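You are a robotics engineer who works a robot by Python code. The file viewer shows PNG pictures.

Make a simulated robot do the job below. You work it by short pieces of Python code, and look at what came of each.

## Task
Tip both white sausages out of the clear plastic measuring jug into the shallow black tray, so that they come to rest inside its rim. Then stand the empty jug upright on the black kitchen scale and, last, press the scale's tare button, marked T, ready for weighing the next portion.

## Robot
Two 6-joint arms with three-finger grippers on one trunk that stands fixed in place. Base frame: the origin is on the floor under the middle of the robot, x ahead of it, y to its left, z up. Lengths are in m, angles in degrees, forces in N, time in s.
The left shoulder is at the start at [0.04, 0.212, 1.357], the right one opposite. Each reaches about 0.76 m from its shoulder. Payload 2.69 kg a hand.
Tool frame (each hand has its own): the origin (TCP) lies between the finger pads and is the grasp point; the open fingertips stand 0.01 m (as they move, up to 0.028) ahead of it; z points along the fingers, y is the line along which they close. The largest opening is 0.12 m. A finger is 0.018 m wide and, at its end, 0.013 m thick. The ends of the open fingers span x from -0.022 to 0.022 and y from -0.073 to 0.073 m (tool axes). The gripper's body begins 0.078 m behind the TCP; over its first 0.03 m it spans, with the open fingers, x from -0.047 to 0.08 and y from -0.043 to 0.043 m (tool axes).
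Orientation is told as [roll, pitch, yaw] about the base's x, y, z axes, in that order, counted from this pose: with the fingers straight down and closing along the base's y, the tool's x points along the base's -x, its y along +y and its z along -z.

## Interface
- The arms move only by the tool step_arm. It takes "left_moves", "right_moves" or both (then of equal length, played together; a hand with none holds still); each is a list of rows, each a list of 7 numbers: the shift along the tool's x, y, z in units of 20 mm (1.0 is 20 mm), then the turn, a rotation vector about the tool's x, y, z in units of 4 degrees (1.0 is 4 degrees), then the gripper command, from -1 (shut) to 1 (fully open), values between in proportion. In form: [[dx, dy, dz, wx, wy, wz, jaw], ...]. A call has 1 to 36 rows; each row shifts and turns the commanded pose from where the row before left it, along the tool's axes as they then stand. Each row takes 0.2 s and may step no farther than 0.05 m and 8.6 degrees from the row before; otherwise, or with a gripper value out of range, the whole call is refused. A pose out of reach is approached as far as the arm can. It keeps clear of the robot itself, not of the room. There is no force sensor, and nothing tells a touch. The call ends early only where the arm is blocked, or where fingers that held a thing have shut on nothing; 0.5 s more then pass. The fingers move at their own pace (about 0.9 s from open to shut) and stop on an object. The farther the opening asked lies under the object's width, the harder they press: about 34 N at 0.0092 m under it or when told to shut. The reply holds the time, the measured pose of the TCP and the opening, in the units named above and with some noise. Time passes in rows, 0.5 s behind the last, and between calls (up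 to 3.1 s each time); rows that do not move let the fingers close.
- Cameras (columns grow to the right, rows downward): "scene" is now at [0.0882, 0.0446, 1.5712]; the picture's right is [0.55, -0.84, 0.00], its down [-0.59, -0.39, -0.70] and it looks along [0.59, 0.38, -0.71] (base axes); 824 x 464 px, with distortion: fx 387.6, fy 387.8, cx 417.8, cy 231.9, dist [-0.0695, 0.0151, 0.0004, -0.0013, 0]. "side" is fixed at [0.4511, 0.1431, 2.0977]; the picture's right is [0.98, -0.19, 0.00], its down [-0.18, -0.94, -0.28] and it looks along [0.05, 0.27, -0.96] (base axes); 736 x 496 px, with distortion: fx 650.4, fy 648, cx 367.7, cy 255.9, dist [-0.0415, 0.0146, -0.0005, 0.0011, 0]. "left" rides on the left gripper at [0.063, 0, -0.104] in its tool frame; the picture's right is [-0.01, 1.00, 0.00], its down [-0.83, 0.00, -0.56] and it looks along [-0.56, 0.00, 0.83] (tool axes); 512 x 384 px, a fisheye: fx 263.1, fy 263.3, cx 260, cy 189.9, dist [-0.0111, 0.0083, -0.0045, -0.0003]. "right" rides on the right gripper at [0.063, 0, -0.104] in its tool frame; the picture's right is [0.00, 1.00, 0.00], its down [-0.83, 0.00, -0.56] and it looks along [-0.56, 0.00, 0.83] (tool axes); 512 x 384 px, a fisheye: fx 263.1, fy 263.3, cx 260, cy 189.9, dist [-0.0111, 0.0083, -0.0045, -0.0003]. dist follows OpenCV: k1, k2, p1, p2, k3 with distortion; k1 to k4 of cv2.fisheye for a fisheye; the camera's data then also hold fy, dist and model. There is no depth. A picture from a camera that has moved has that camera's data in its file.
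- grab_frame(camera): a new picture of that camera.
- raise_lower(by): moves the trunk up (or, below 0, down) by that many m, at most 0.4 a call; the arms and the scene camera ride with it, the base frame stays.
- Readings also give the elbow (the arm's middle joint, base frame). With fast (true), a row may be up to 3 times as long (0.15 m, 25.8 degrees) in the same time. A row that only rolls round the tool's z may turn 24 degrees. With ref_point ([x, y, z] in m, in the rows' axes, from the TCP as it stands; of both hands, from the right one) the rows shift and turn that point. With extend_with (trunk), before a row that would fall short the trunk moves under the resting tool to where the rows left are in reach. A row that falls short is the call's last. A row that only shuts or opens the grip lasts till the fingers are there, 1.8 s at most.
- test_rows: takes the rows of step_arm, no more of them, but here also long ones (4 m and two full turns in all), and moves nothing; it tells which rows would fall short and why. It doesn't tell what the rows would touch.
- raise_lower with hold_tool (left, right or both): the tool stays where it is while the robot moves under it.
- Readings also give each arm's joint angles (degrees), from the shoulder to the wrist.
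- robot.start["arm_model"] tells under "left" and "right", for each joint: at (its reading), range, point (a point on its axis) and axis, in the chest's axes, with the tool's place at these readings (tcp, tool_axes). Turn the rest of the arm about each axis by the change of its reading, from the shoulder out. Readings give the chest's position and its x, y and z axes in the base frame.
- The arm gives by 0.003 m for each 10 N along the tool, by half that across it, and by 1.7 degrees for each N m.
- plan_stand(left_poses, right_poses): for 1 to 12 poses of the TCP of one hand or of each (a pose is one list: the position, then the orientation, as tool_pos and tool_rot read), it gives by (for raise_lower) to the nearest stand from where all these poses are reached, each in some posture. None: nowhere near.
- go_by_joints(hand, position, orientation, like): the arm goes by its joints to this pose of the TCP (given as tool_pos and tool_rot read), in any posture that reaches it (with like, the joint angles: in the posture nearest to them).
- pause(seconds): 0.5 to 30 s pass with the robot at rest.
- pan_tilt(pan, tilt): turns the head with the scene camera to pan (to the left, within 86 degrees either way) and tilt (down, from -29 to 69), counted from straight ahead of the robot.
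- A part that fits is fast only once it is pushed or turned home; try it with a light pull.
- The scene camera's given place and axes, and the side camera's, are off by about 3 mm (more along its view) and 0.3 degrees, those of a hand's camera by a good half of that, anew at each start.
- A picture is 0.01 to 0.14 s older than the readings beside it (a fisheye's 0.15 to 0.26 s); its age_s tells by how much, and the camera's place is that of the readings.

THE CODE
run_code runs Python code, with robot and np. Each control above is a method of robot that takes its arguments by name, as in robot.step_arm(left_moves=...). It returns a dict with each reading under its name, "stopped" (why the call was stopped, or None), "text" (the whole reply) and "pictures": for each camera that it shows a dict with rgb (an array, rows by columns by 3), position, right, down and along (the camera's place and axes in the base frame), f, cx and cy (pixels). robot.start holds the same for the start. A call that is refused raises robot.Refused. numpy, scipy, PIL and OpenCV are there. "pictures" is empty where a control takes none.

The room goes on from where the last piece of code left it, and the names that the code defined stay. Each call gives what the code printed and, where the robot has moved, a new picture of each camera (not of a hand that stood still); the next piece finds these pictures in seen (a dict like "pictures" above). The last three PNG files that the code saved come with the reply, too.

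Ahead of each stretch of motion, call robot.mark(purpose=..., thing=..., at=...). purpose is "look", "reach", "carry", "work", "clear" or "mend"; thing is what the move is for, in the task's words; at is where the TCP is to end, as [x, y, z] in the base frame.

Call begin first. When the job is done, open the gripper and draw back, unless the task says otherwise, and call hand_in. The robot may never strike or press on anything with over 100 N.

Request:
begin()

```text
The code runs in /workdir/runs/start0.
clock: 0.0
left_tool_pos: [0.3201, 0.4264, 1.2952]
left_tool_rot: [0.0, 0.0, 0.0]
left_grip_width: 0.1199
left_joint angles: [-4.1, 129.9, 0.0, 100.3, 128.9, -79.4, 8.0]
left_elbow: [0.0798, 0.4354, 1.5413]
right_tool_pos: [0.5535, -0.2125, 1.1365]
right_tool_rot: [-0.1, 0.0, 0.1]
right_grip_width: 0.1199
right_joint angles: [69.6, 0.0, 0.0, 45.5, 0.0, -115.2, 0.0]
right_elbow: [0.325, -0.2133, 1.2824]
trunk travel left (down, up): [-0.483, 0.014]
chest position: [-0.001, 0.0004, 1.3567]
chest axes: [[1.0, 0.0, -0.0002], [0.0, 1.0, -0.0002], [0.0002, 0.0002, 1.0]]
head pan, tilt: [33.1, 45.2]
at 0 s; pictures: scene, right, left, side
```

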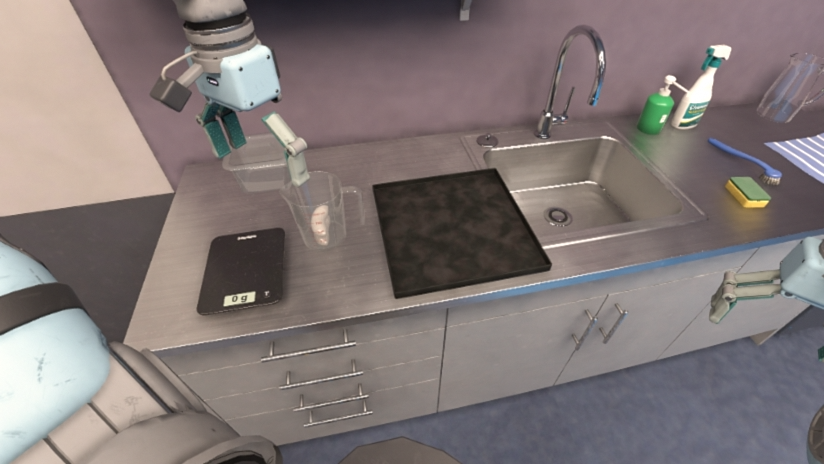

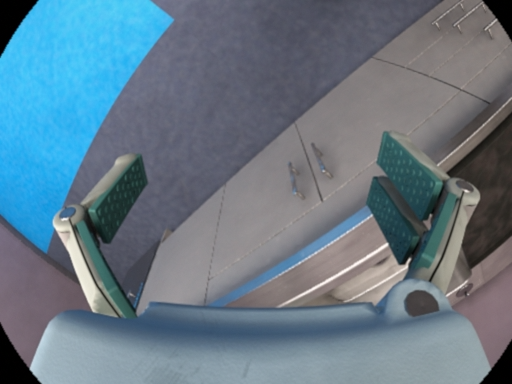

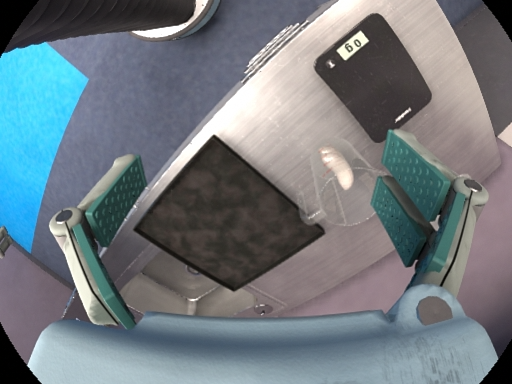

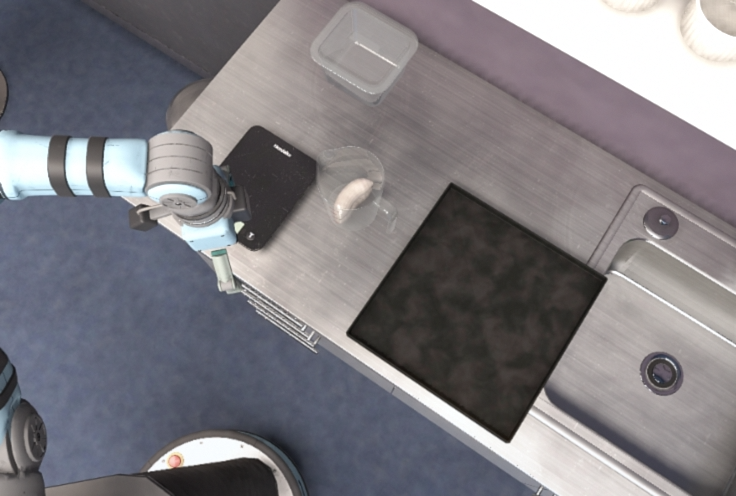

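```python
import json, cv2
from PIL import Image
s=robot.start
print(s.keys())
for k,v in s.items():
    if k not in('pictures','text'): print(k, v)
for k,p in s['pictures'].items():
    print(k,{a:(b if a!='rgb' else b.shape) for a,b in p.items()})
def crop(p,box,sc,name):
    im=Image.fromarray(p['rgb'] if isinstance(p,dict) else p).crop(box)
    im=im.resize((int(im.width*sc),int(im.height*sc)),Image.BICUBIC); im.save(name)
P=s['pictures']
crop(P['scene'],(180,120,400,330),5,'a.png')
crop(P['side'],(210,110,430,270),5,'b.png')
crop(P['left'],(270,0,450,240),5,'c.png')
print([m for m in dir(robot) if not m.startswith('_')])
```

```text
dict_keys(['stopped', 'text', 'clock', 'left_tool_pos', 'left_tool_rot', 'left_grip_width', 'left_joint angles', 'left_elbow', 'right_tool_pos', 'right_tool_rot', 'right_grip_width', 'right_joint angles', 'right_elbow', 'trunk travel left (down, up)', 'chest position', 'chest axes', 'head pan, tilt', 'pictures', 'arm_model'])
stopped None
clock 0.0
left_tool_pos [0.3201, 0.4264, 1.2952]
left_tool_rot [0.0, 0.0, 0.0]
left_grip_width 0.1199
left_joint angles [-4.1, 129.9, 0.0, 100.3, 128.9, -79.4, 8.0]
left_elbow [0.0798, 0.4354, 1.5413]
right_tool_pos [0.5535, -0.2125, 1.1365]
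right_tool_rot [-0.1, 0.0, 0.1]
right_grip_width 0.1199
right_joint angles [69.6, 0.0, 0.0, 45.5, 0.0, -115.2, 0.0]
right_elbow [0.325, -0.2133, 1.2824]
trunk travel left (down, up) [-0.483, 0.014]
chest position [-0.001, 0.0004, 1.3567]
chest axes [[1.0, 0.0, -0.0002], [0.0, 1.0, -0.0002], [0.0002, 0.0002, 1.0]]
head pan, tilt [33.1, 45.2]
arm_model {'left': {'at': [-4.08, 129.92, 0.0, 100.33, 128.91, -79.35, 8.01], 'range': [[-66.0, 170.0], [-23.0, 147.0], [0.0, 0.0], [2.0, 144.0], [-164.0, 164.0], [-115.0, 115.0], [-172.0, 172.0]], 'point': [[0.0397, 0.1472, 0.0001], [0.0397, 0.2118, 0.0001], [0.0438, 0.2793, 0.0564], [0.0808, 0.4366, 0.1858], [0.1613, 0.447, 0.1888], [0.3194, 0.4247, 0.1588], [0.3194, 0.4247, 0.1038]], 'axis': [[0.0, -1.0, -0.0002], [0.9975, 0.0, -0.071], [0.0, 0.0, 0.0], [-0.0545, 0.6418, -0.7649], [-0.9732, 0.1374, 0.1846], [-0.1398, -0.9902, 0.0002], [-0.0002, 0.0002, 1.0]], 'slides': [False, False, False, False, False, False, False], 'tcp': [0.3194, 0.4247, -0.0616], 'tool_axes': [[-1.0, 0.0004, -0.0002], [0.0004, 1.0, -0.0002], [0.0002, -0.0002, -1.0]]}, 'right': {'at': [69.62, 0.01, 0.0, 45.51, 0.01, -115.17, 0.03], 'range': [[-66.0, 170.0], [-23.0, 147.0], [0.0, 0.0], [2.0, 144.0], [-164.0, 164.0], [-115.0, 115.0], [-172.0, 172.0]], 'point': [[0.0397, -0.1476, 0.0001], [0.0397, -0.2123, 0.0001], [0.1222, -0.2123, -0.0305], [0.3242, -0.2123, -0.076], [0.4052, -0.2123, -0.0686], [0.5522, -0.2123, 0.0004], [0.5522, -0.2123, -0.0546]], 'axis': [[0.0, -1.0, -0.0002], [-0.3481, 0.0002, -0.9374], [0.0, 0.0, 0.0], [-0.0001, -1.0, -0.0001], [0.9053, -0.0001, 0.4248], [0.0, -1.0, -0.0004], [-0.0005, 0.0004, -1.0]], 'slides': [False, False, False, False, False, False, False], 'tcp': [0.5521, -0.2123, -0.22], 'tool_axes': [[-1.0, 0.0004, 0.0005], [0.0004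, 1.0, 0.0004], [-0.0005, 0.0004, -1.0]]}}
scene {'position': array([0.0882, 0.0446, 1.5712]), 'right': array([ 0.5466, -0.8374,  0.    ]), 'down': array([-0.5945, -0.3881, -0.7043]), 'along': array([ 0.5898,  0.3849, -0.7099]), 'f': 387.6, 'cx': 417.8, 'cy': 231.9, 'fy': 387.8, 'dist': array([-0.0695,  0.0151,  0.0004, -0.0013,  0.    ]), 'model': 'radial', 'age_s': 0.107, 'rgb': (464, 824, 3)}
right {'position': array([ 0.4897, -0.2118,  1.2395]), 'right': array([-2.3e-03,  1.0e+00,  5.0e-04]), 'down': array([0.8323, 0.0016, 0.5543]), 'along': array([ 0.5543,  0.0017, -0.8323]), 'f': 263.1, 'cx': 260.0, 'cy': 189.9, 'fy': 263.3, 'dist': array([-0.0111,  0.0083, -0.0045, -0.0003]), 'model': 'fisheye', 'age_s': 0.154, 'rgb': (384, 512, 3)}
left {'position': array([0.2568, 0.4254, 1.3991]), 'right': array([ 6.e-03,  1.e+00, -2.e-04]), 'down': array([ 0.8325, -0.0049,  0.554 ]), 'along': array([ 0.554 , -0.0035, -0.8326]), 'f': 263.1, 'cx': 260.0, 'cy': 189.9, 'fy': 263.3, 'dist': array([-0.0111,  0.0083, -0.0045, -0.0003]), 'model': 'fisheye', 'age_s': 0.18, 'rgb': (384, 512, 3)}
side {'position': array([0.4511, 0.1431, 2.0977]), 'right': array([ 0.9825, -0.1862,  0.    ]), 'down': array([-0.179 , -0.9446, -0.2753]), 'along': array([ 0.0513,  0.2705, -0.9614]), 'f': 650.4, 'cx': 367.7, 'cy': 255.9, 'fy': 648.0, 'dist': array([-0.0415,  0.0146, -0.0005,  0.0011,  0.    ]), 'model': 'radial', 'age_s': 0.105, 'rgb': (496, 736, 3)}
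['Refused', 'start']
at 0 s; pictures: a.png, b.png, c.png
```

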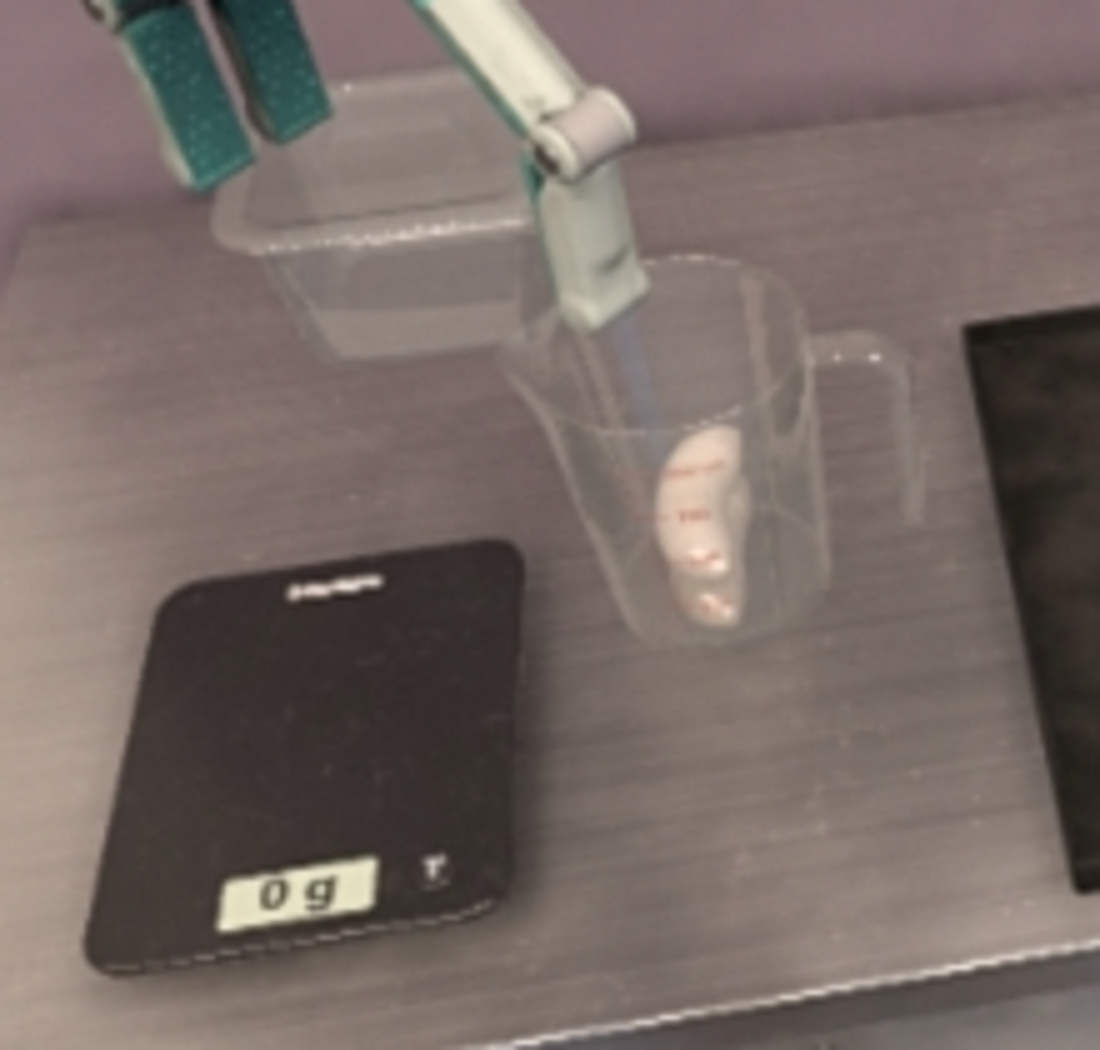

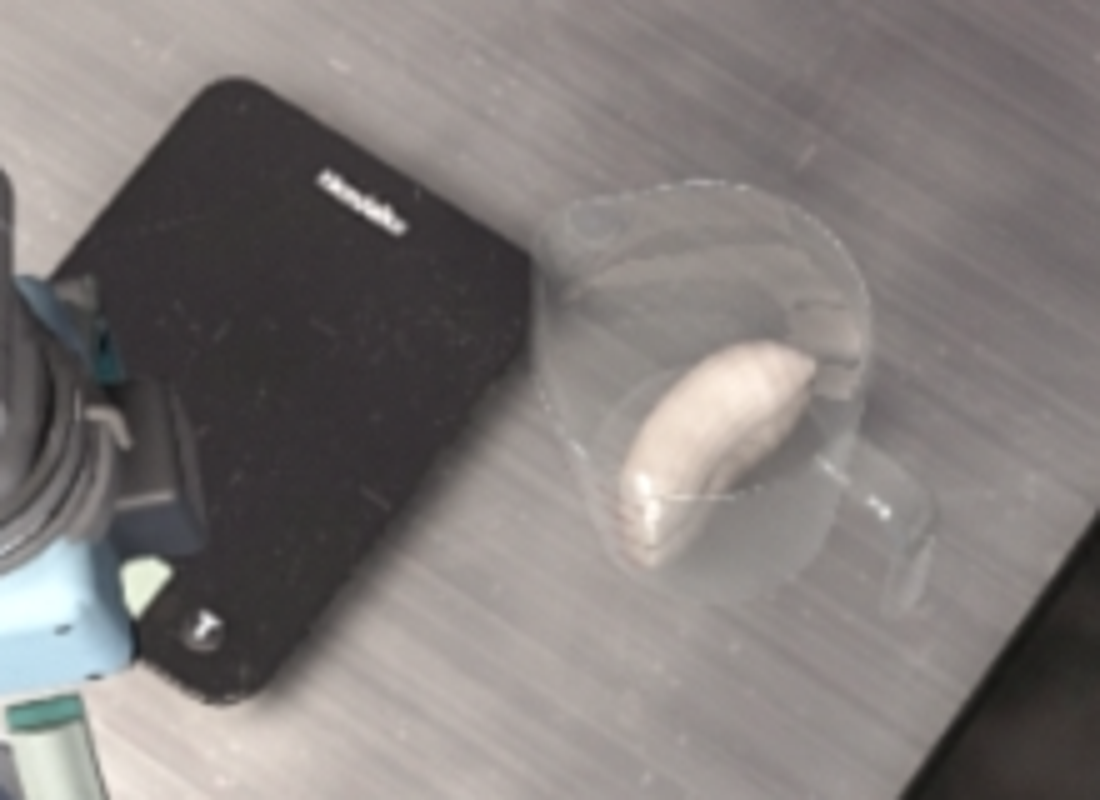

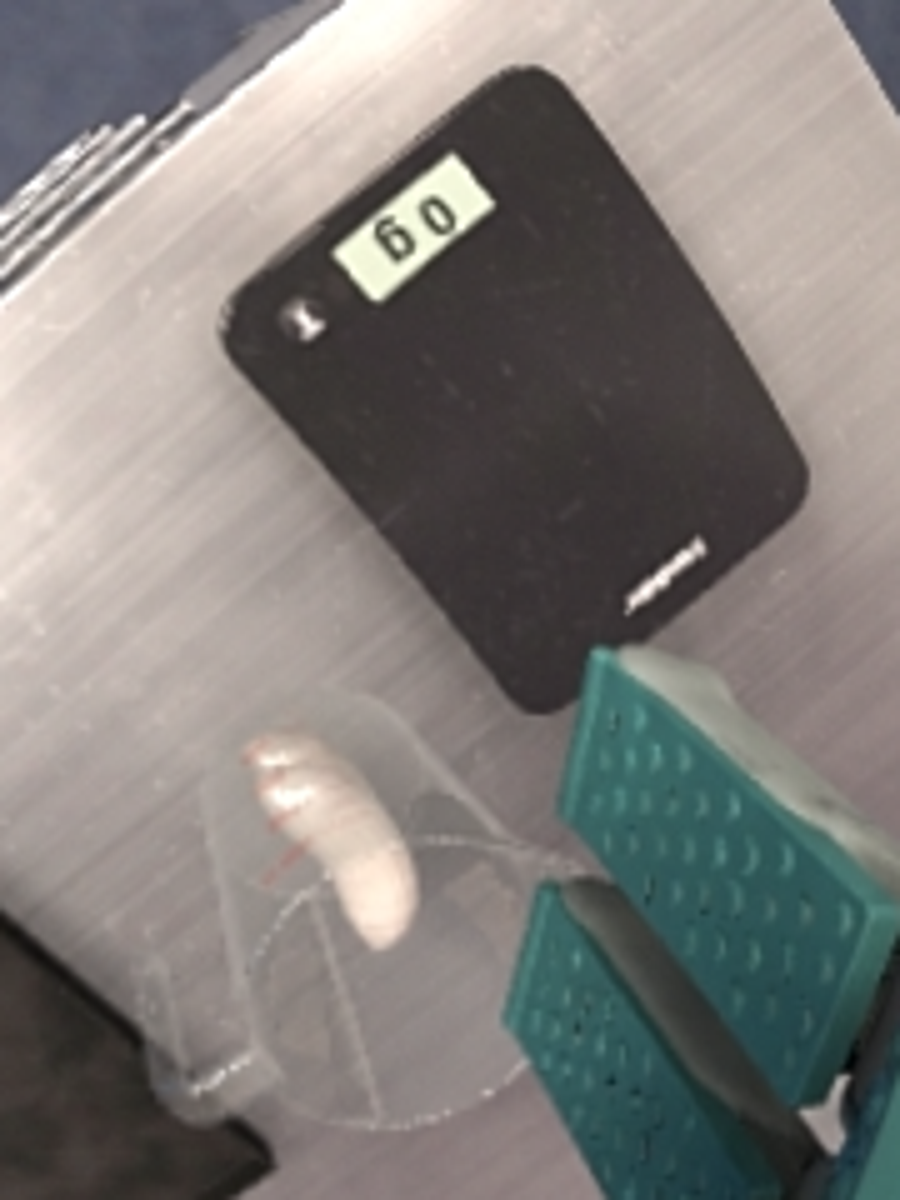

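```python
from scipy.spatial.transform import Rotation as Rot
from scipy.optimize import least_squares
def Kof(p): return np.array([[p['f'],0,p['cx']],[0,p.get('fy',p['f']),p['cy']],[0,0,1.]])
def Rof(p):
    R=np.array([p['right'],p['down'],p['along']],float); u,_,v=np.linalg.svd(R); return u@v
def ray(p,uv):
    a=np.array(uv,float).reshape(1,1,2)
    if p['model']=='fisheye': x=cv2.fisheye.undistortPoints(a,Kof(p),np.array(p['dist'],float)).ravel()
    else: x=cv2.undistortPointsIter(a,Kof(p),np.array(p['dist'],float),None,None,(3,50,1e-9)).ravel() if hasattr(cv2,'undistortPointsIter') else cv2.undistortPoints(a,Kof(p),np.array(p['dist'],float)).ravel()
    d=Rof(p).T@np.array([x[0],x[1],1]); return np.array(p['position'],float),d/np.linalg.norm(d)
def proj(p,X):
    X=np.atleast_2d(np.array(X,float)); c=(X-p['position'])@Rof(p).T
    D=np.array(p['dist'],float)
    if p['model']=='fisheye':
        r=np.hypot(c[:,0],c[:,1]); th=np.arctan2(r,c[:,2]); td=th*(1+D[0]*th**2+D[1]*th**4+D[2]*th**6+D[3]*th**8)
        return np.c_[p['f']*td*c[:,0]/np.maximum(r,1e-9)+p['cx'],p['fy']*td*c[:,1]/np.maximum(r,1e-9)+p['cy']]
    return cv2.projectPoints(c.reshape(-1,1,3),np.zeros(3),np.zeros(3),Kof(p),D)[0].reshape(-1,2)
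def tri(obs):
    A=np.zeros((3,3));b=np.zeros(3)
    for p,uv in obs:
        o,d=ray(p,uv);M=np.eye(3)-np.outer(d,d);A+=M;b+=M@o
    X=np.linalg.solve(A,b)
    return X,[np.round(proj(p,X)[0]-uv,1).tolist() for p,uv in obs]
def onz(p,uv,z):
    o,d=ray(p,uv);return o+d*(z-o[2])/d[2]
np.set_printoptions(precision=4,suppress=True)
def avg(cam,n=8):
    fr=[robot.grab_frame(camera=cam)['pictures'][cam] for _ in range(n)]
    p=dict(fr[-1]); p['rgb']=np.mean([f['rgb'].astype(float) for f in fr],0).round().astype(np.uint8); return p
A={c:avg(c,6) for c in('scene','side','left')}
sc,sd,lf=A['scene'],A['side'],A['left']
def c2(box,s,x,y): return (box[0]+x/s-0.5,box[1]+y/s-0.5)
B1=(180,120);B2=(210,110);B3=(270,0)
print('T',tri([(sc,c2(B1,5,435,866)),(sd,c2(B2,5,205,627)),(lf,c2(B3,5,306,320))]))
print('logo',tri([(sc,c2(B1,5,335,587)),(sd,c2(B2,5,362,203)),(lf,c2(B3,5,667,575))]))
print('tray FL',tri([(sc,(372.5,185)),(sd,(451,182)),(lf,(325,233))]))
print('tray NL',tri([(sc,(394.5,297)),(sd,(346.5,333)),(lf,(214,135))]))
print('tray NR',tri([(sc,(551,266)),(sd,(508,441)),(lf,(133,229))]))
print('tray FR',tri([(sc,(495,168)),(sd,(607,278)),(lf,(234,291))]))
def enh(p,box,s,name,g=2.5):
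    a=p['rgb'][box[1]:box[3],box[0]:box[2]].astype(np.float32)
    a=cv2.resize(a,None,fx=s,fy=s,interpolation=cv2.INTER_CUBIC)
    m=np.median(a.reshape(-1,3),0); a=np.clip((a-m)*g+128,0,255).astype(np.uint8)
    if name: Image.fromarray(a).save(name)
    return a
enh(sc,(270,160,380,260),9,'a.png',3);enh(sd,(305,135,415,245),9,'b.png',3);enh(lf,(285,125,400,240),9,'c.png',3);
```

```text
T (array([0.3034, 0.5494, 0.9369]), [[-0.4, 0.3], [-0.4, 0.9], [0.7, 1.2]])
logo (array([0.3879, 0.7143, 0.9319]), [[0.1, 0.3], [-0.1, 0.4], [0.6, 0.5]])
tray FL (array([0.6983, 0.5856, 0.9325]), [[-0.0, 0.4], [-0.0, 0.8], [0.7, 0.6]])
tray NL (array([0.4471, 0.3355, 0.9203]), [[-0.1, -0.0], [-0.6, 1.2], [0.9, 0.8]])
tray NR (array([0.6866, 0.0944, 0.9361]), [[-0.2, -0.4], [-0.8, 1.9], [0.9, 0.5]])
tray FR (array([0.9376, 0.3437, 0.938 ]), [[0.1, 0.5], [-0.4, 0.9], [0.7, 0.8]])
at 0 s; pictures: a.png, b.png, c.png
```

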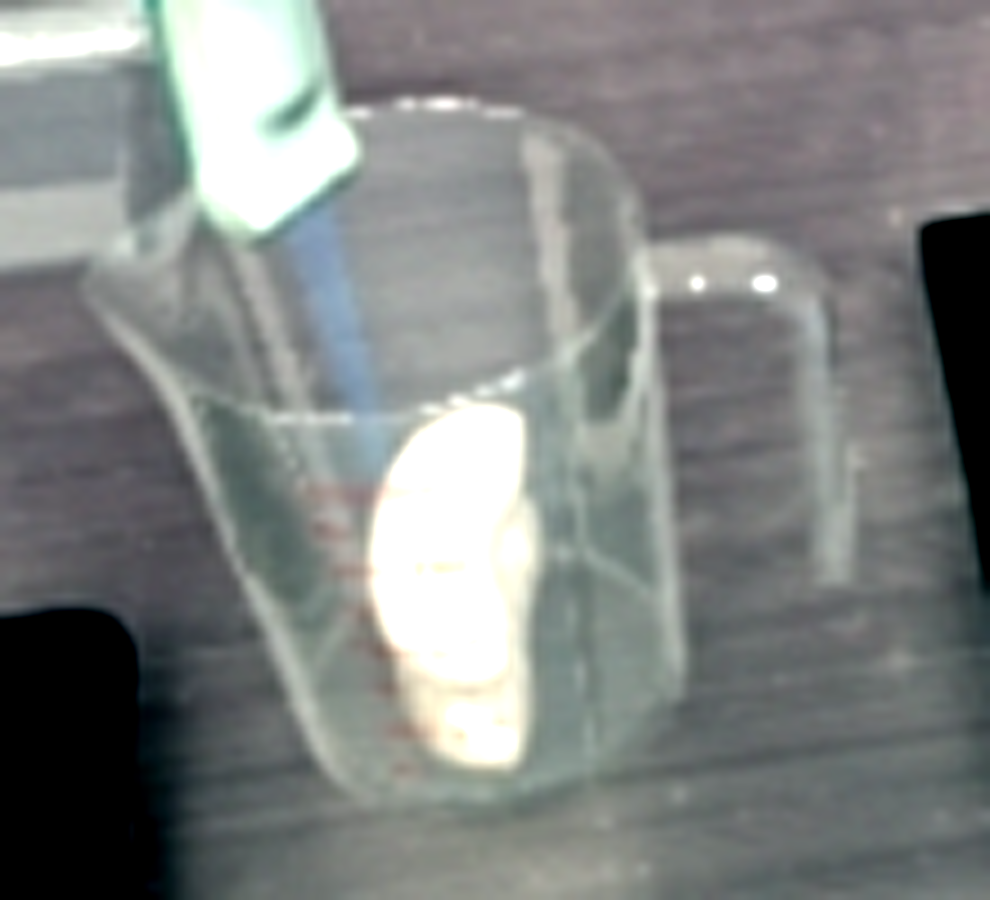

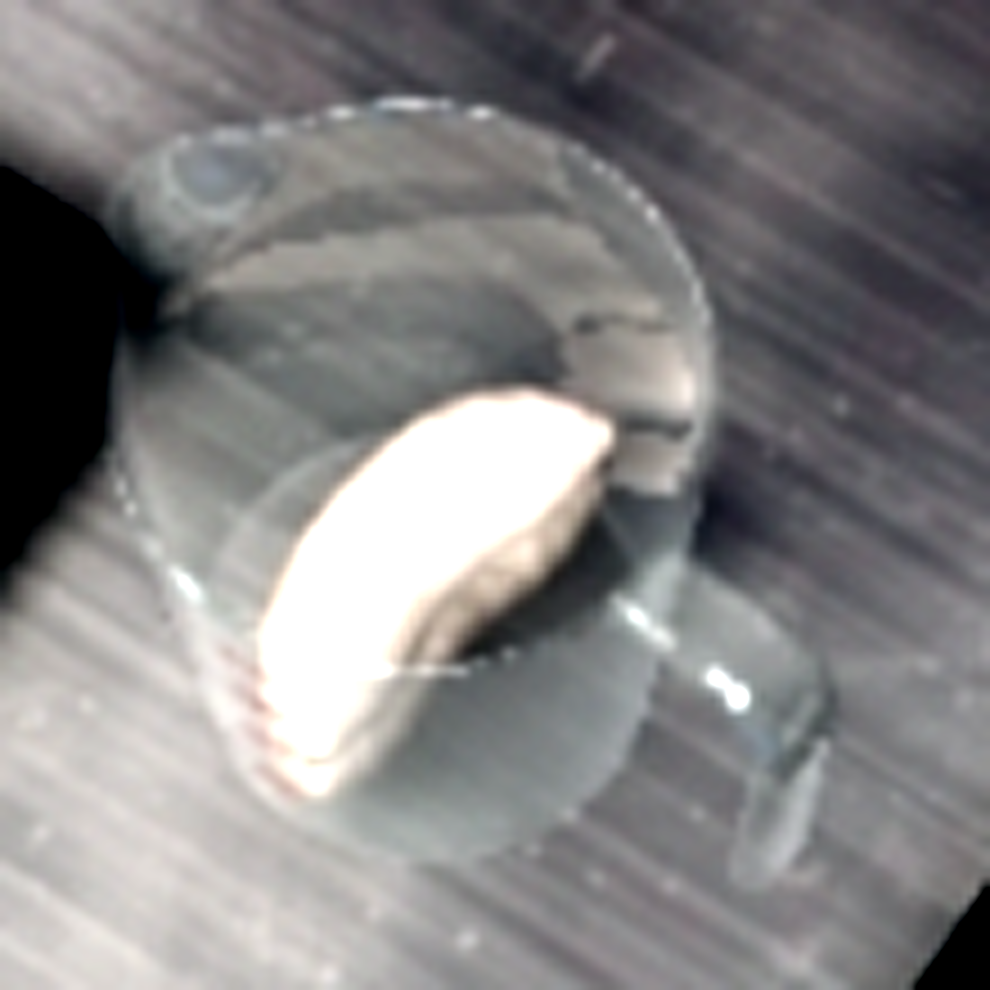

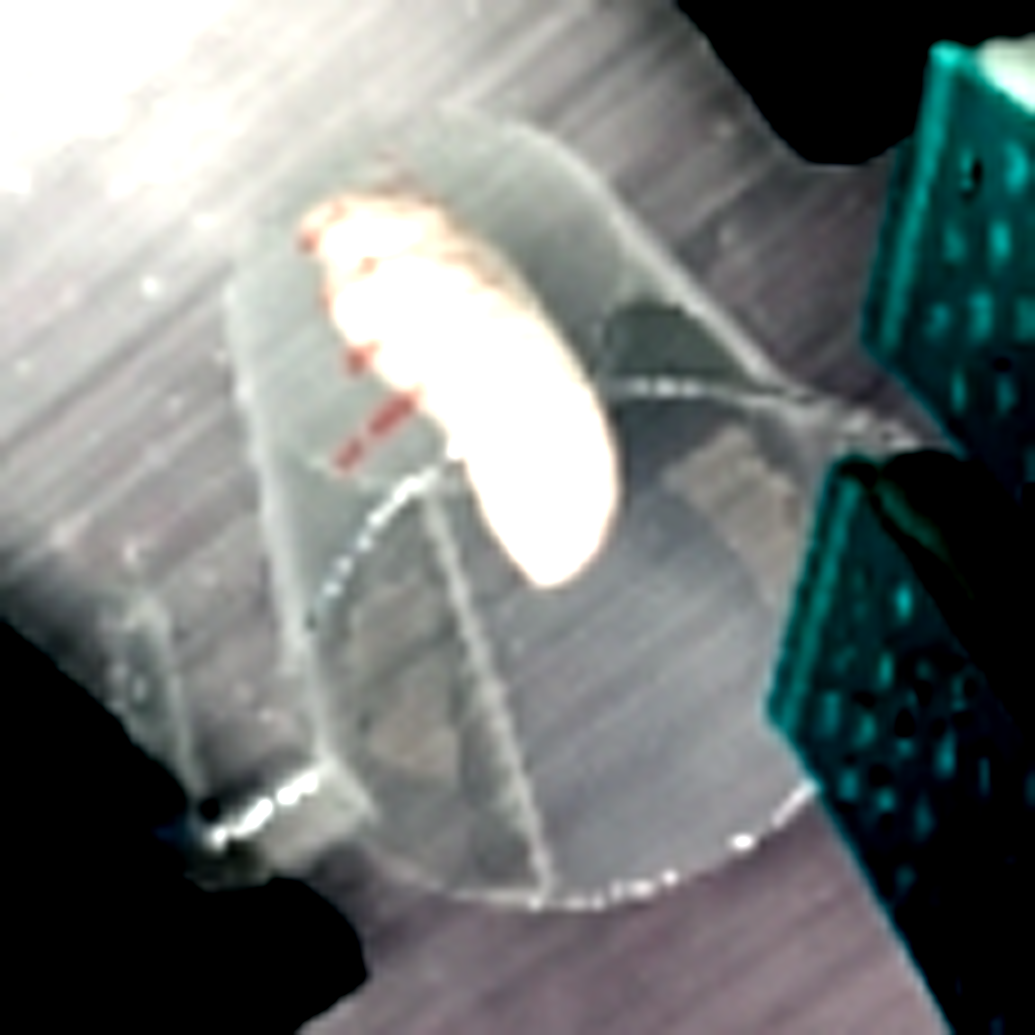

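```python
Bs,Bd,Bl=(270,160),(305,135),(285,125)
def pts(p,B,l,s=9): return [(p,c2(B,s,*q)) for q in l]
rim=pts(sc,Bs,[(350,113),(440,100),(520,112),(590,150),(635,210),(645,270),(610,320),(520,378),(440,405),(350,417),(270,415)])+\
pts(sd,Bd,[(415,102),(485,112),(570,150),(650,210),(700,300),(716,400),(700,490),(510,655),(450,670),(380,668),(185,585),(125,495)])+\
pts(lf,Bl,[(620,387),(450,455),(400,495),(345,570),(315,630),(330,760),(420,870),(540,903),(640,888),(742,842),(805,795)])
base=pts(sc,Bs,[(360,795),(480,812),(600,775),(680,690)])+pts(sd,Bd,[(260,780),(340,840),(440,862),(540,835),(620,760),(220,560),(300,460)])+pts(lf,Bl,[(240,260),(310,170),(440,105),(530,125)])
def fitc(obs,x0):
    f=lambda x:[np.linalg.norm(onz(p,uv,x[2])[:2]-x[:2])-x[3] for p,uv in obs]
    r=least_squares(f,x0);return r.x,np.round(r.fun*1000,1)
print(fitc(rim,[.48,.6,1.05,.06]));print(fitc(base,[.48,.6,.92,.05]))
print('spout',tri(pts(sc,Bs,[(85,280)])+pts(sd,Bd,[(122,180)])))
print('handle root',tri(pts(sc,Bs,[(650,268)])+pts(sd,Bd,[(655,585)])+pts(lf,Bl,[(345,795)])))
print('handle end',tri(pts(sc,Bs,[(833,580)])+pts(sd,Bd,[(760,870)])+pts(lf,Bl,[(135,605)])))
print('handle bend',tri(pts(sc,Bs,[(800,275)])+pts(sd,Bd,[(795,720)])+pts(lf,Bl,[(205,860)])))
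Image.fromarray(sc['rgb']).resize((1648,928),Image.BICUBIC).save('a.png')
Image.fromarray(sd['rgb']).resize((1472,992),Image.BICUBIC).save('b.png')
Image.fromarray(lf['rgb']).resize((1536,1152),Image.BICUBIC).save('c.png')
```

```text
(array([0.5022, 0.5798, 1.0582, 0.0589]), array([ 1.4,  2.9,  1.7, -0.7, -0.6,  2.4,  1.3, -1.1, -2. , -2.3, -0.9,
        1.2,  0.9, -0. ,  0.8,  0.3,  0.4,  1. , -0.7, -0.6, -1.5, -0.8,
       -1.1,  1.4,  2.1,  2.4,  1.8,  2.3, -1.4, -1.5, -1.4, -2.3, -2.9,
       -2.5]))
(array([0.5027, 0.5804, 0.9164, 0.0502]), array([-0.6, -2.2, -1.4,  0.7, -3.1, -1.8, -0.2,  0.1, -0.5, -1.9,  0.2,
        3.1,  2.2,  4.2,  1.2]))
spout (array([0.4558, 0.632 , 1.0601]), [[0.0, 0.0], [-0.0, -0.0]])
handle root (array([0.5417, 0.5349, 1.0467]), [[0.2, 0.4], [-0.3, 0.4], [0.6, 0.7]])
handle end (array([0.5603, 0.5063, 0.947 ]), [[0.4, -0.7], [0.1, 0.2], [0.2, -0.9]])
handle bend (array([0.5635, 0.5078, 1.0403]), [[0.1, 0.9], [-0.5, -1.1], [-0.6, 0.9]])
at 0 s; pictures: a.png, b.png, c.png
```

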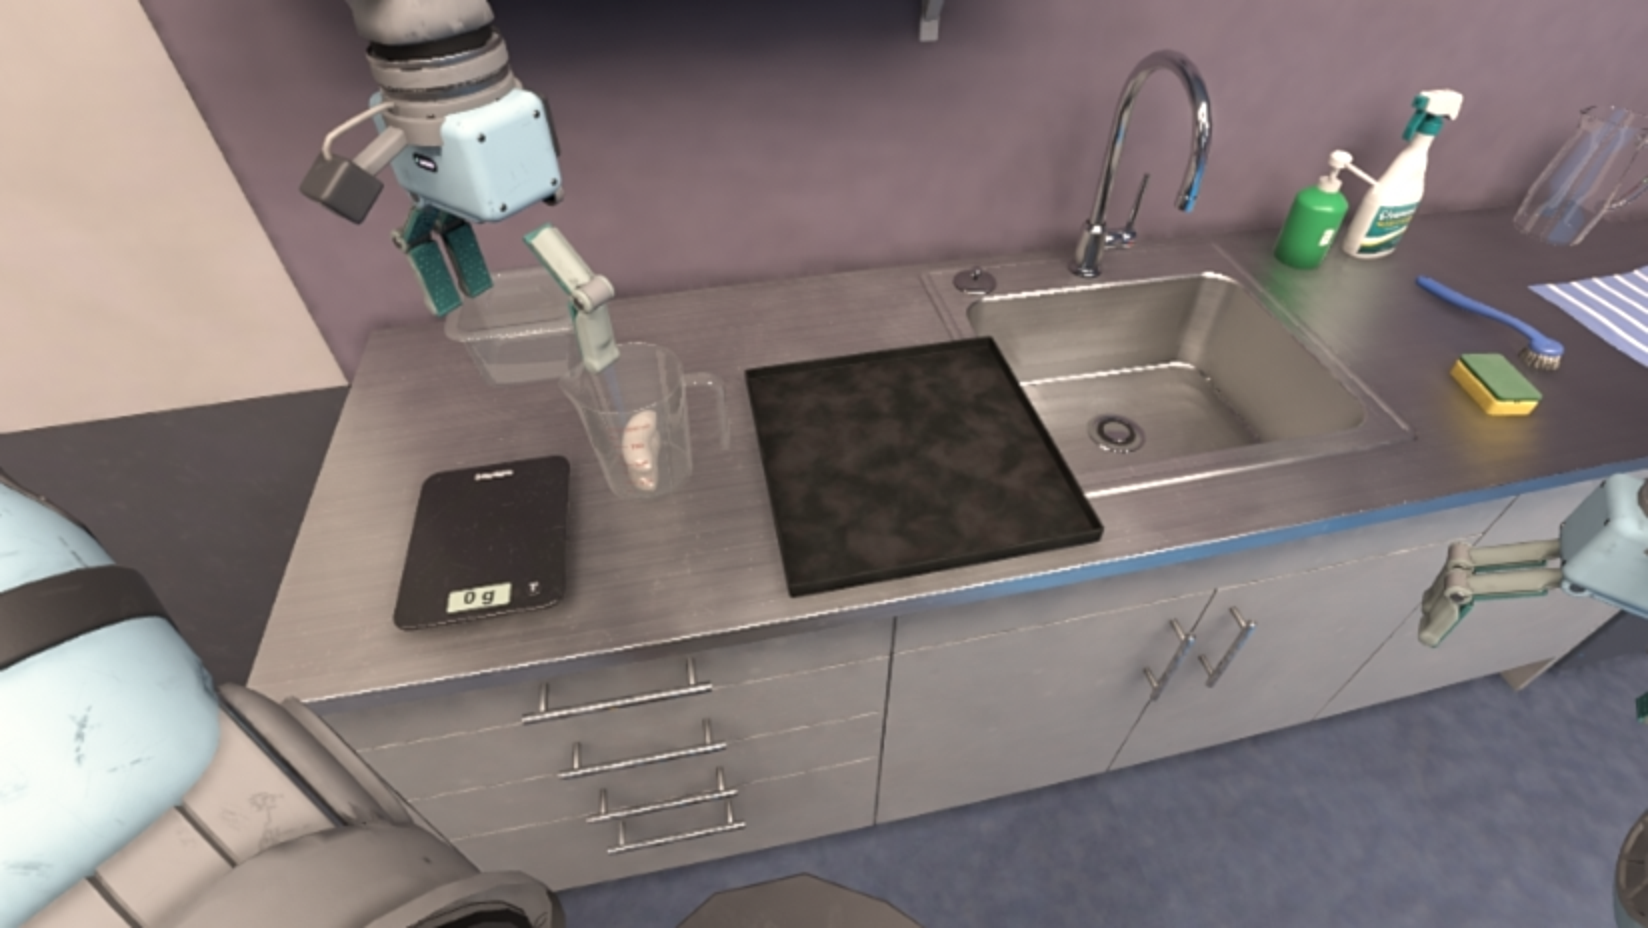

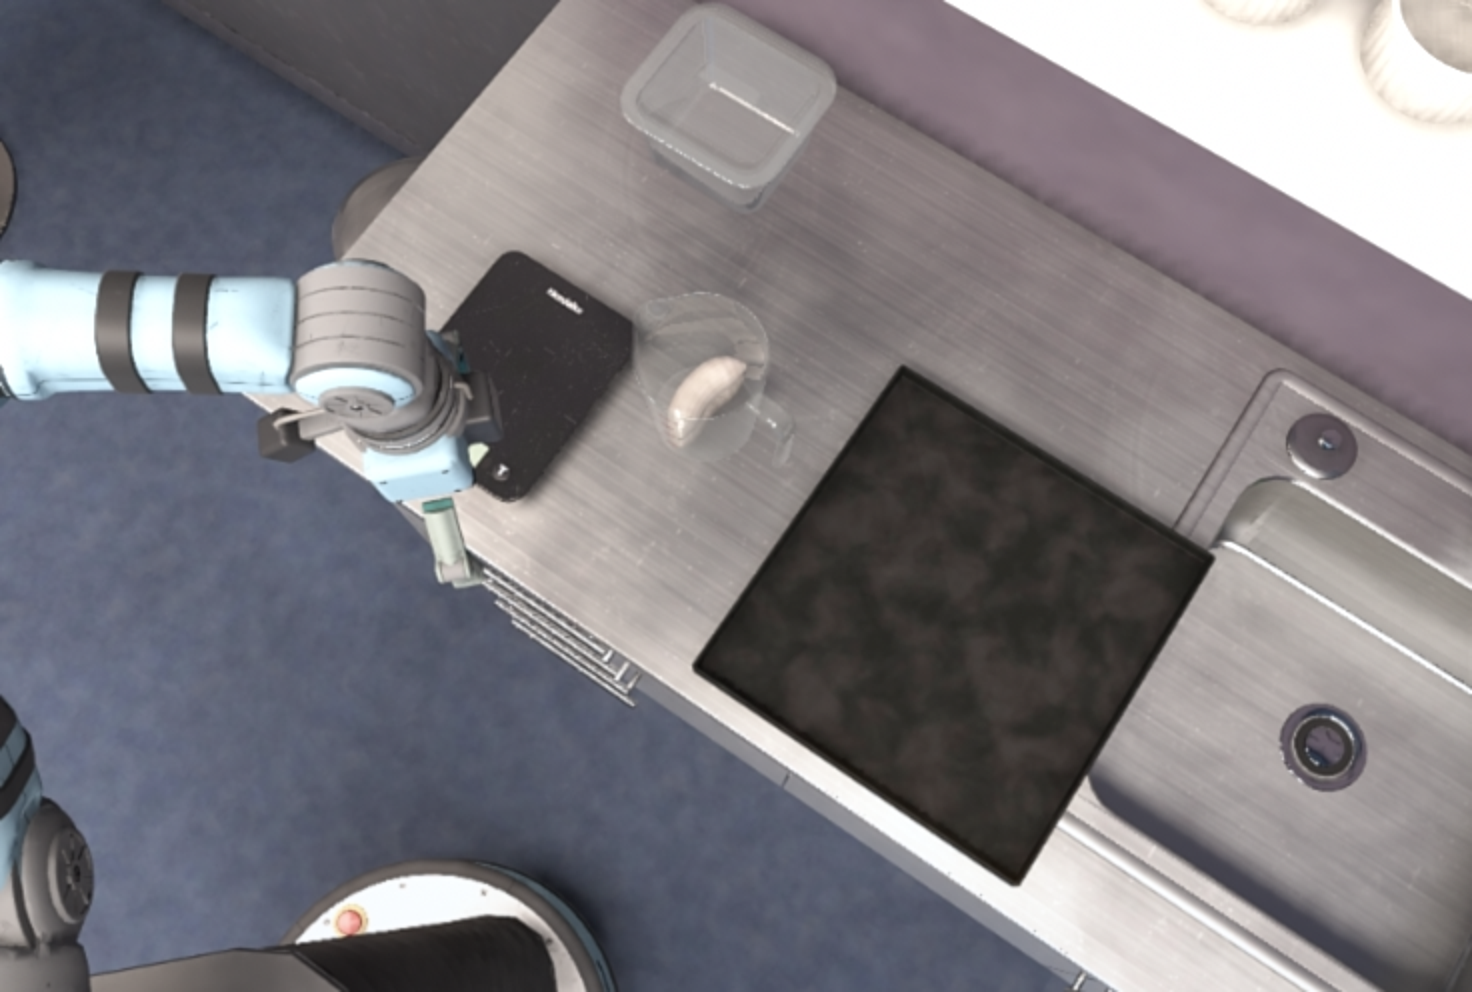

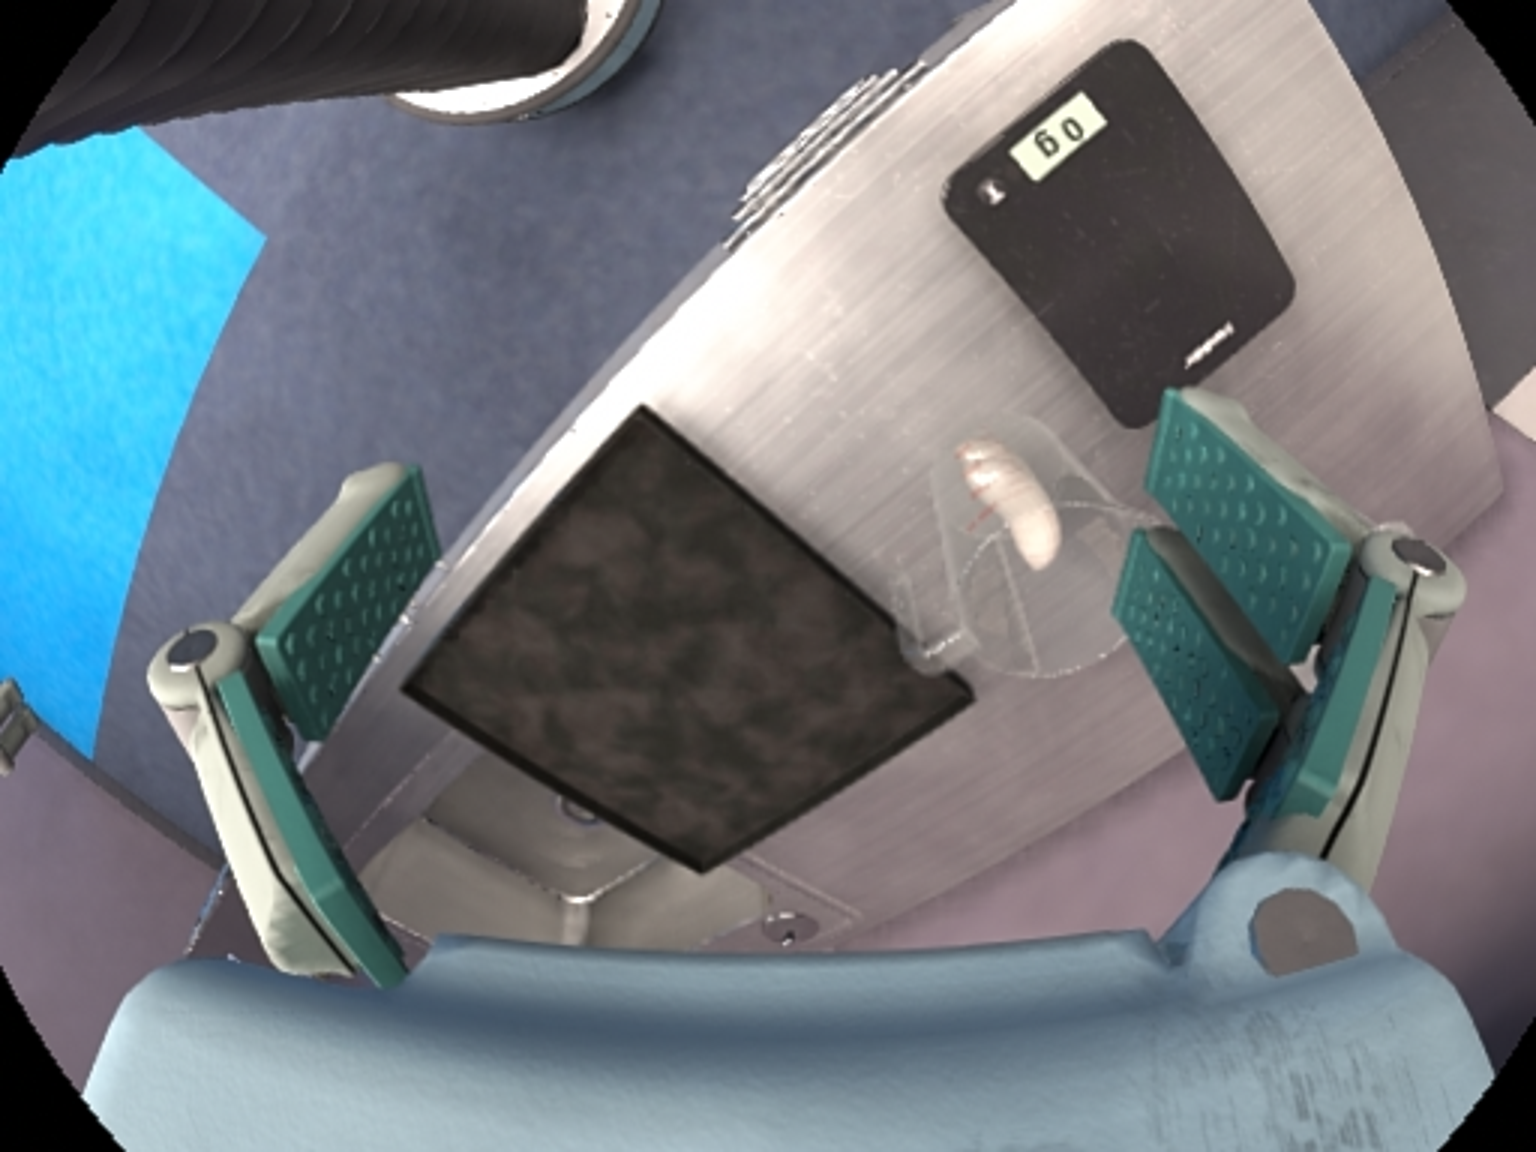

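```python
am=s['arm_model']['left']
at=np.array(am['at']);PT=np.array(am['point']);AX=np.array(am['axis']);RG=np.array(am['range'])
J=[0,1,3,4,5,6]
R0=np.diag([-1.,1,-1])
def rpy2R(r): return Rot.from_euler('xyz',r,degrees=True).as_matrix()@R0
def R2rpy(R): return Rot.from_matrix(R@R0).as_euler('xyz',degrees=True)
def fk(q,cz=1.3567):
    R=np.eye(3);t=np.zeros(3);js=[]
    for j,a in zip(J,q):
        js.append(R@PT[j]+t)
        Rj=Rot.from_rotvec(AX[j]/np.linalg.norm(AX[j])*np.radians(a-at[j])).as_matrix()
        t=t+R@(PT[j]-Rj@PT[j]);R=R@Rj
    c=np.array([0,0.001,cz])
    return R@np.array(am['tcp'])+t+c,R@R0,np.array(js)+c
def ik(p,R,q0,cz):
    def f(q):
        a,b,_=fk(q,cz);return np.r_[(a-p)*1000,Rot.from_matrix(b@R.T).as_rotvec()*200]
    r=least_squares(f,np.clip(q0,RG[J,0]+.01,RG[J,1]-.01),bounds=(RG[J,0],RG[J,1]),max_nfev=60);return r.x,np.linalg.norm(r.fun)
print(fk(at[J])[0])
# scale outline
for nm,p,box in(('scene',sc,(190,220,292,320)),('left',lf,(308,8,437,146))):
    g=cv2.cvtColor(p['rgb'],cv2.COLOR_RGB2GRAY)[box[1]:box[3],box[0]:box[2]]
    m=(g<85).astype(np.uint8)
    if nm=='left': m[120:,70:]=0
    cs,_=cv2.findContours(m,cv2.RETR_EXTERNAL,cv2.CHAIN_APPROX_NONE);c=max(cs,key=cv2.contourArea)[:,0]+box[:2]
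    W=np.array([onz(p,u,0.933)[:2] for u in c],np.float32)
    print(nm,cv2.minAreaRect(W*1000))
# counter edge
for u in[(150,351),(300,326),(500,290),(700,252)]: print(onz(sc,u,0.915))
for u in[(130,203),(250,283),(400,388)]: print(onz(sd,u,0.915))
Z=np.array([0,0,1.])
def jugR(yaw,tilt):  # columns: t (forward), s (spout), u (up)
    return Rot.from_euler('z',yaw,degrees=True).as_matrix()@Rot.from_euler('x',-tilt,degrees=True).as_matrix()
def gR(p): return rpy2R([0,-(90-p),0])
def interp(p0,Ra,p1,Rb,n):
    rv=Rot.from_matrix(Rb@Ra.T).as_rotvec()
    return [(p0+(p1-p0)*k/n,Rot.from_rotvec(rv*k/n).as_matrix()@Ra) for k in range(1,n+1)]
for pitch in(20,30,40):
  for cz in(1.3567,1.28,1.2):
    G=gR(pitch); g=np.array([0,-0.095,0.08])-0.01*G[:,2]; lip=np.array([0,0.07,0.143])
    def tool(base,Rj): return base+Rj@g,Rj@G
    def tl(L,Rj): return tool(L-Rj@lip,Rj)
    jb=np.array([.5025,.58,.915]);pg,Rg=tool(jb,jugR(40,0))
    W=[(pg-0.08*Rg[:,2],Rg),(pg,Rg),tl(np.array([.68,.35,1.10]),jugR(30,0)),tl(np.array([.68,.35,1.03]),jugR(30,60)),tl(np.array([.68,.35,.96]),jugR(30,100)),tl(np.array([.68,.35,.96]),jugR(30,135)),]
    q=at[J].copy();cur=(np.array(s['left_tool_pos']),R0);print('pitch',pitch,'cz',cz)
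    for w in W:
        em=0
        for pp,RR in interp(*cur,*w,6): q,e=ik(pp,RR,q,cz);em=max(em,e)
        cur=w;print('  ',w[0],q.round(0),round(em,1))
```

```text
[0.3194 0.4257 1.2951]
scene ((328.4306335449219, 639.4849853515625), (227.2678985595703, 182.89382934570312), 45.244789123535156)
left ((324.2145080566406, 646.643310546875), (216.8422393798828, 167.14317321777344), 44.89901351928711)
[0.0952 0.6491 0.915 ]
[0.2939 0.4511 0.915 ]
[0.5843 0.1636 0.915 ]
[ 0.941 -0.192  0.915]
[0.0788 0.6679 0.915 ]
[0.2877 0.4648 0.915 ]
[0.525  0.2225 0.915 ]
pitch 20 cz 1.3567
   [0.4988 0.4529 1.0258] [-66. 146. 108.  12. -56. 166.] 73.1
   [0.5564 0.5012 0.9984] [-66. 142.  94.  10. -41. 162.] 108.5
   [0.7544 0.2024 1.0404] [-66. 147.  98. -34. -51. 172.] 281.6
   [0.7389 0.2292 1.1431] [-65. 147.  86. 127.  51.  78.] 279.1
   [0.6869 0.3193 1.1328] [-66. 147.  90. 142.  56. 103.] 182.0
   [0.6346 0.4099 1.1188] [-66. 147.  95. 160.  64. 126.] 119.7
pitch 20 cz 1.28
   [0.4988 0.4529 1.0258] [-66. 147. 110.  11. -68. 168.] 22.3
   [0.5564 0.5012 0.9984] [-66. 146.  93.  14. -47. 162.] 51.4
   [0.7544 0.2024 1.0404] [-59. 147. 101. -32. -49. 172.] 261.9
   [0.7389 0.2292 1.1431] [-57. 147.  89. 129.  47.  77.] 260.9
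   [0.6869 0.3193 1.1328] [-65. 147.  86. 139.  60. 105.] 168.4
   [0.6346 0.4099 1.1188] [-66. 147.  92. 158.  71. 127.] 92.1
pitch 20 cz 1.2
   [0.4988 0.4529 1.0258] [-53. 147. 116.  18. -69. 159.] 7.1
   [0.5564 0.5012 0.9984] [-63. 147.  94.  15. -53. 161.] 9.6
   [0.7544 0.2024 1.0404] [-51. 147. 103. -30. -46. 172.] 248.0
   [0.7389 0.2292 1.1431] [-48. 147.  91. 129.  43.  77.] 243.0
   [0.6869 0.3193 1.1328] [-55. 147.  90. 142.  55. 102.] 161.2
   [0.6346 0.4099 1.1188] [-64. 147.  88. 156.  74. 129.] 79.6
pitch 30 cz 1.3567
   [0.5039 0.4571 1.04  ] [-66. 147. 104.  16. -49. 164.] 42.6
   [0.5569 0.5017 1.    ] [-66. 143.  91.  15. -33. 159.] 91.8
   [0.755  0.2028 1.042 ] [-64. 147.  99. -31. -45. 172.] 282.1
   [0.7389 0.2307 1.1439] [-66. 147.  83. 120.  48.  86.] 274.8
   [0.6867 0.321  1.1326] [-66. 147.  88. 136.  55. 105.] 166.0
   [0.6347 0.4112 1.1177] [-66. 146.  94. 155.  66. 125.] 124.5
pitch 30 cz 1.28
   [0.5039 0.4571 1.04  ] [-60. 147. 108.  18. -56. 161.] 10.2
   [0.5569 0.5017 1.    ] [-66. 147.  89.  21. -38. 158.] 32.9
   [0.755  0.2028 1.042 ] [-56. 147. 102. -29. -42. 172.] 263.5
   [0.7389 0.2307 1.1439] [-57. 147.  86. 120.  45.  86.] 256.4
   [0.6867 0.321  1.1326] [-66. 147.  83. 133.  60. 109.] 152.1
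   [0.6347 0.4112 1.1177] [-66. 147.  91. 154.  73. 127.] 77.8
pitch 30 cz 1.2
   [0.5039 0.4571 1.04  ] [-45. 147. 113.  30. -53. 147.] 1.3
   [0.5569 0.5017 1.    ] [-58. 147.  91.  26. -40. 150.] 5.5
   [0.755  0.2028 1.042 ] [-48. 147. 104. -26. -38. 172.] 250.9
   [0.7389 0.2307 1.1439] [-49. 147.  88. 119.  40.  88.] 244.0
   [0.6867 0.321  1.1326] [-57. 147.  85. 133.  56. 109.] 145.3
   [0.6347 0.4112 1.1177] [-66. 147.  86. 152.  77. 130.] 61.6
pitch 40 cz 1.3567
   [0.5108 0.4629 1.0529] [-66. 147.  98.  21. -38. 160.] 18.3
   [0.5577 0.5023 1.0014] [-66. 143.  87.  24. -24. 152.] 79.2
   [0.7559 0.2033 1.0434] [-61. 147. 101. -27. -39. 172.] 284.7
   [0.7391 0.2323 1.1446] [-66. 147.  80. 112.  47.  95.] 276.0
   [0.6869 0.3227 1.1323] [-66. 147.  86. 130.  54. 108.] 153.3
   [0.635  0.4126 1.1167] [-66. 141.  93. 143.  67. 126.] 140.7
pitch 40 cz 1.28
   [0.5108 0.4629 1.0529] [-54. 147. 103.  33. -39. 146.] 3.7
   [0.5577 0.5023 1.0014] [-66. 147.  83.  31. -26. 148.] 20.1
   [0.7559 0.2033 1.0434] [-53. 147. 103. -25. -35. 172.] 267.1
   [0.7391 0.2323 1.1446] [-58. 147.  82. 110.  43.  97.] 258.5
   [0.6869 0.3227 1.1323] [-66. 147.  80. 127.  59. 113.] 139.0
   [0.635  0.4126 1.1167] [-66. 143.  90. 144.  74. 128.] 93.0
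pitch 40 cz 1.2
   [0.5108 0.4629 1.0529] [-40. 147. 105.  50. -38. 127.] 0.0
   [0.5577 0.5023 1.0014] [-56. 147.  85.  48. -27. 128.] 4.2
   [0.7559 0.2033 1.0434] [-45. 147. 104. -22. -30. 172.] 255.7
   [0.7391 0.2323 1.1446] [-49. 147.  83. 107.  39. 101.] 247.0
   [0.6869 0.3227 1.1323] [-61. 147.  78. 124.  58. 117.] 132.6
   [0.635  0.4126 1.1167] [-66. 146.  84. 146.  79. 131.] 47.1
at 0 s; pictures: none, as the robot has not moved
```

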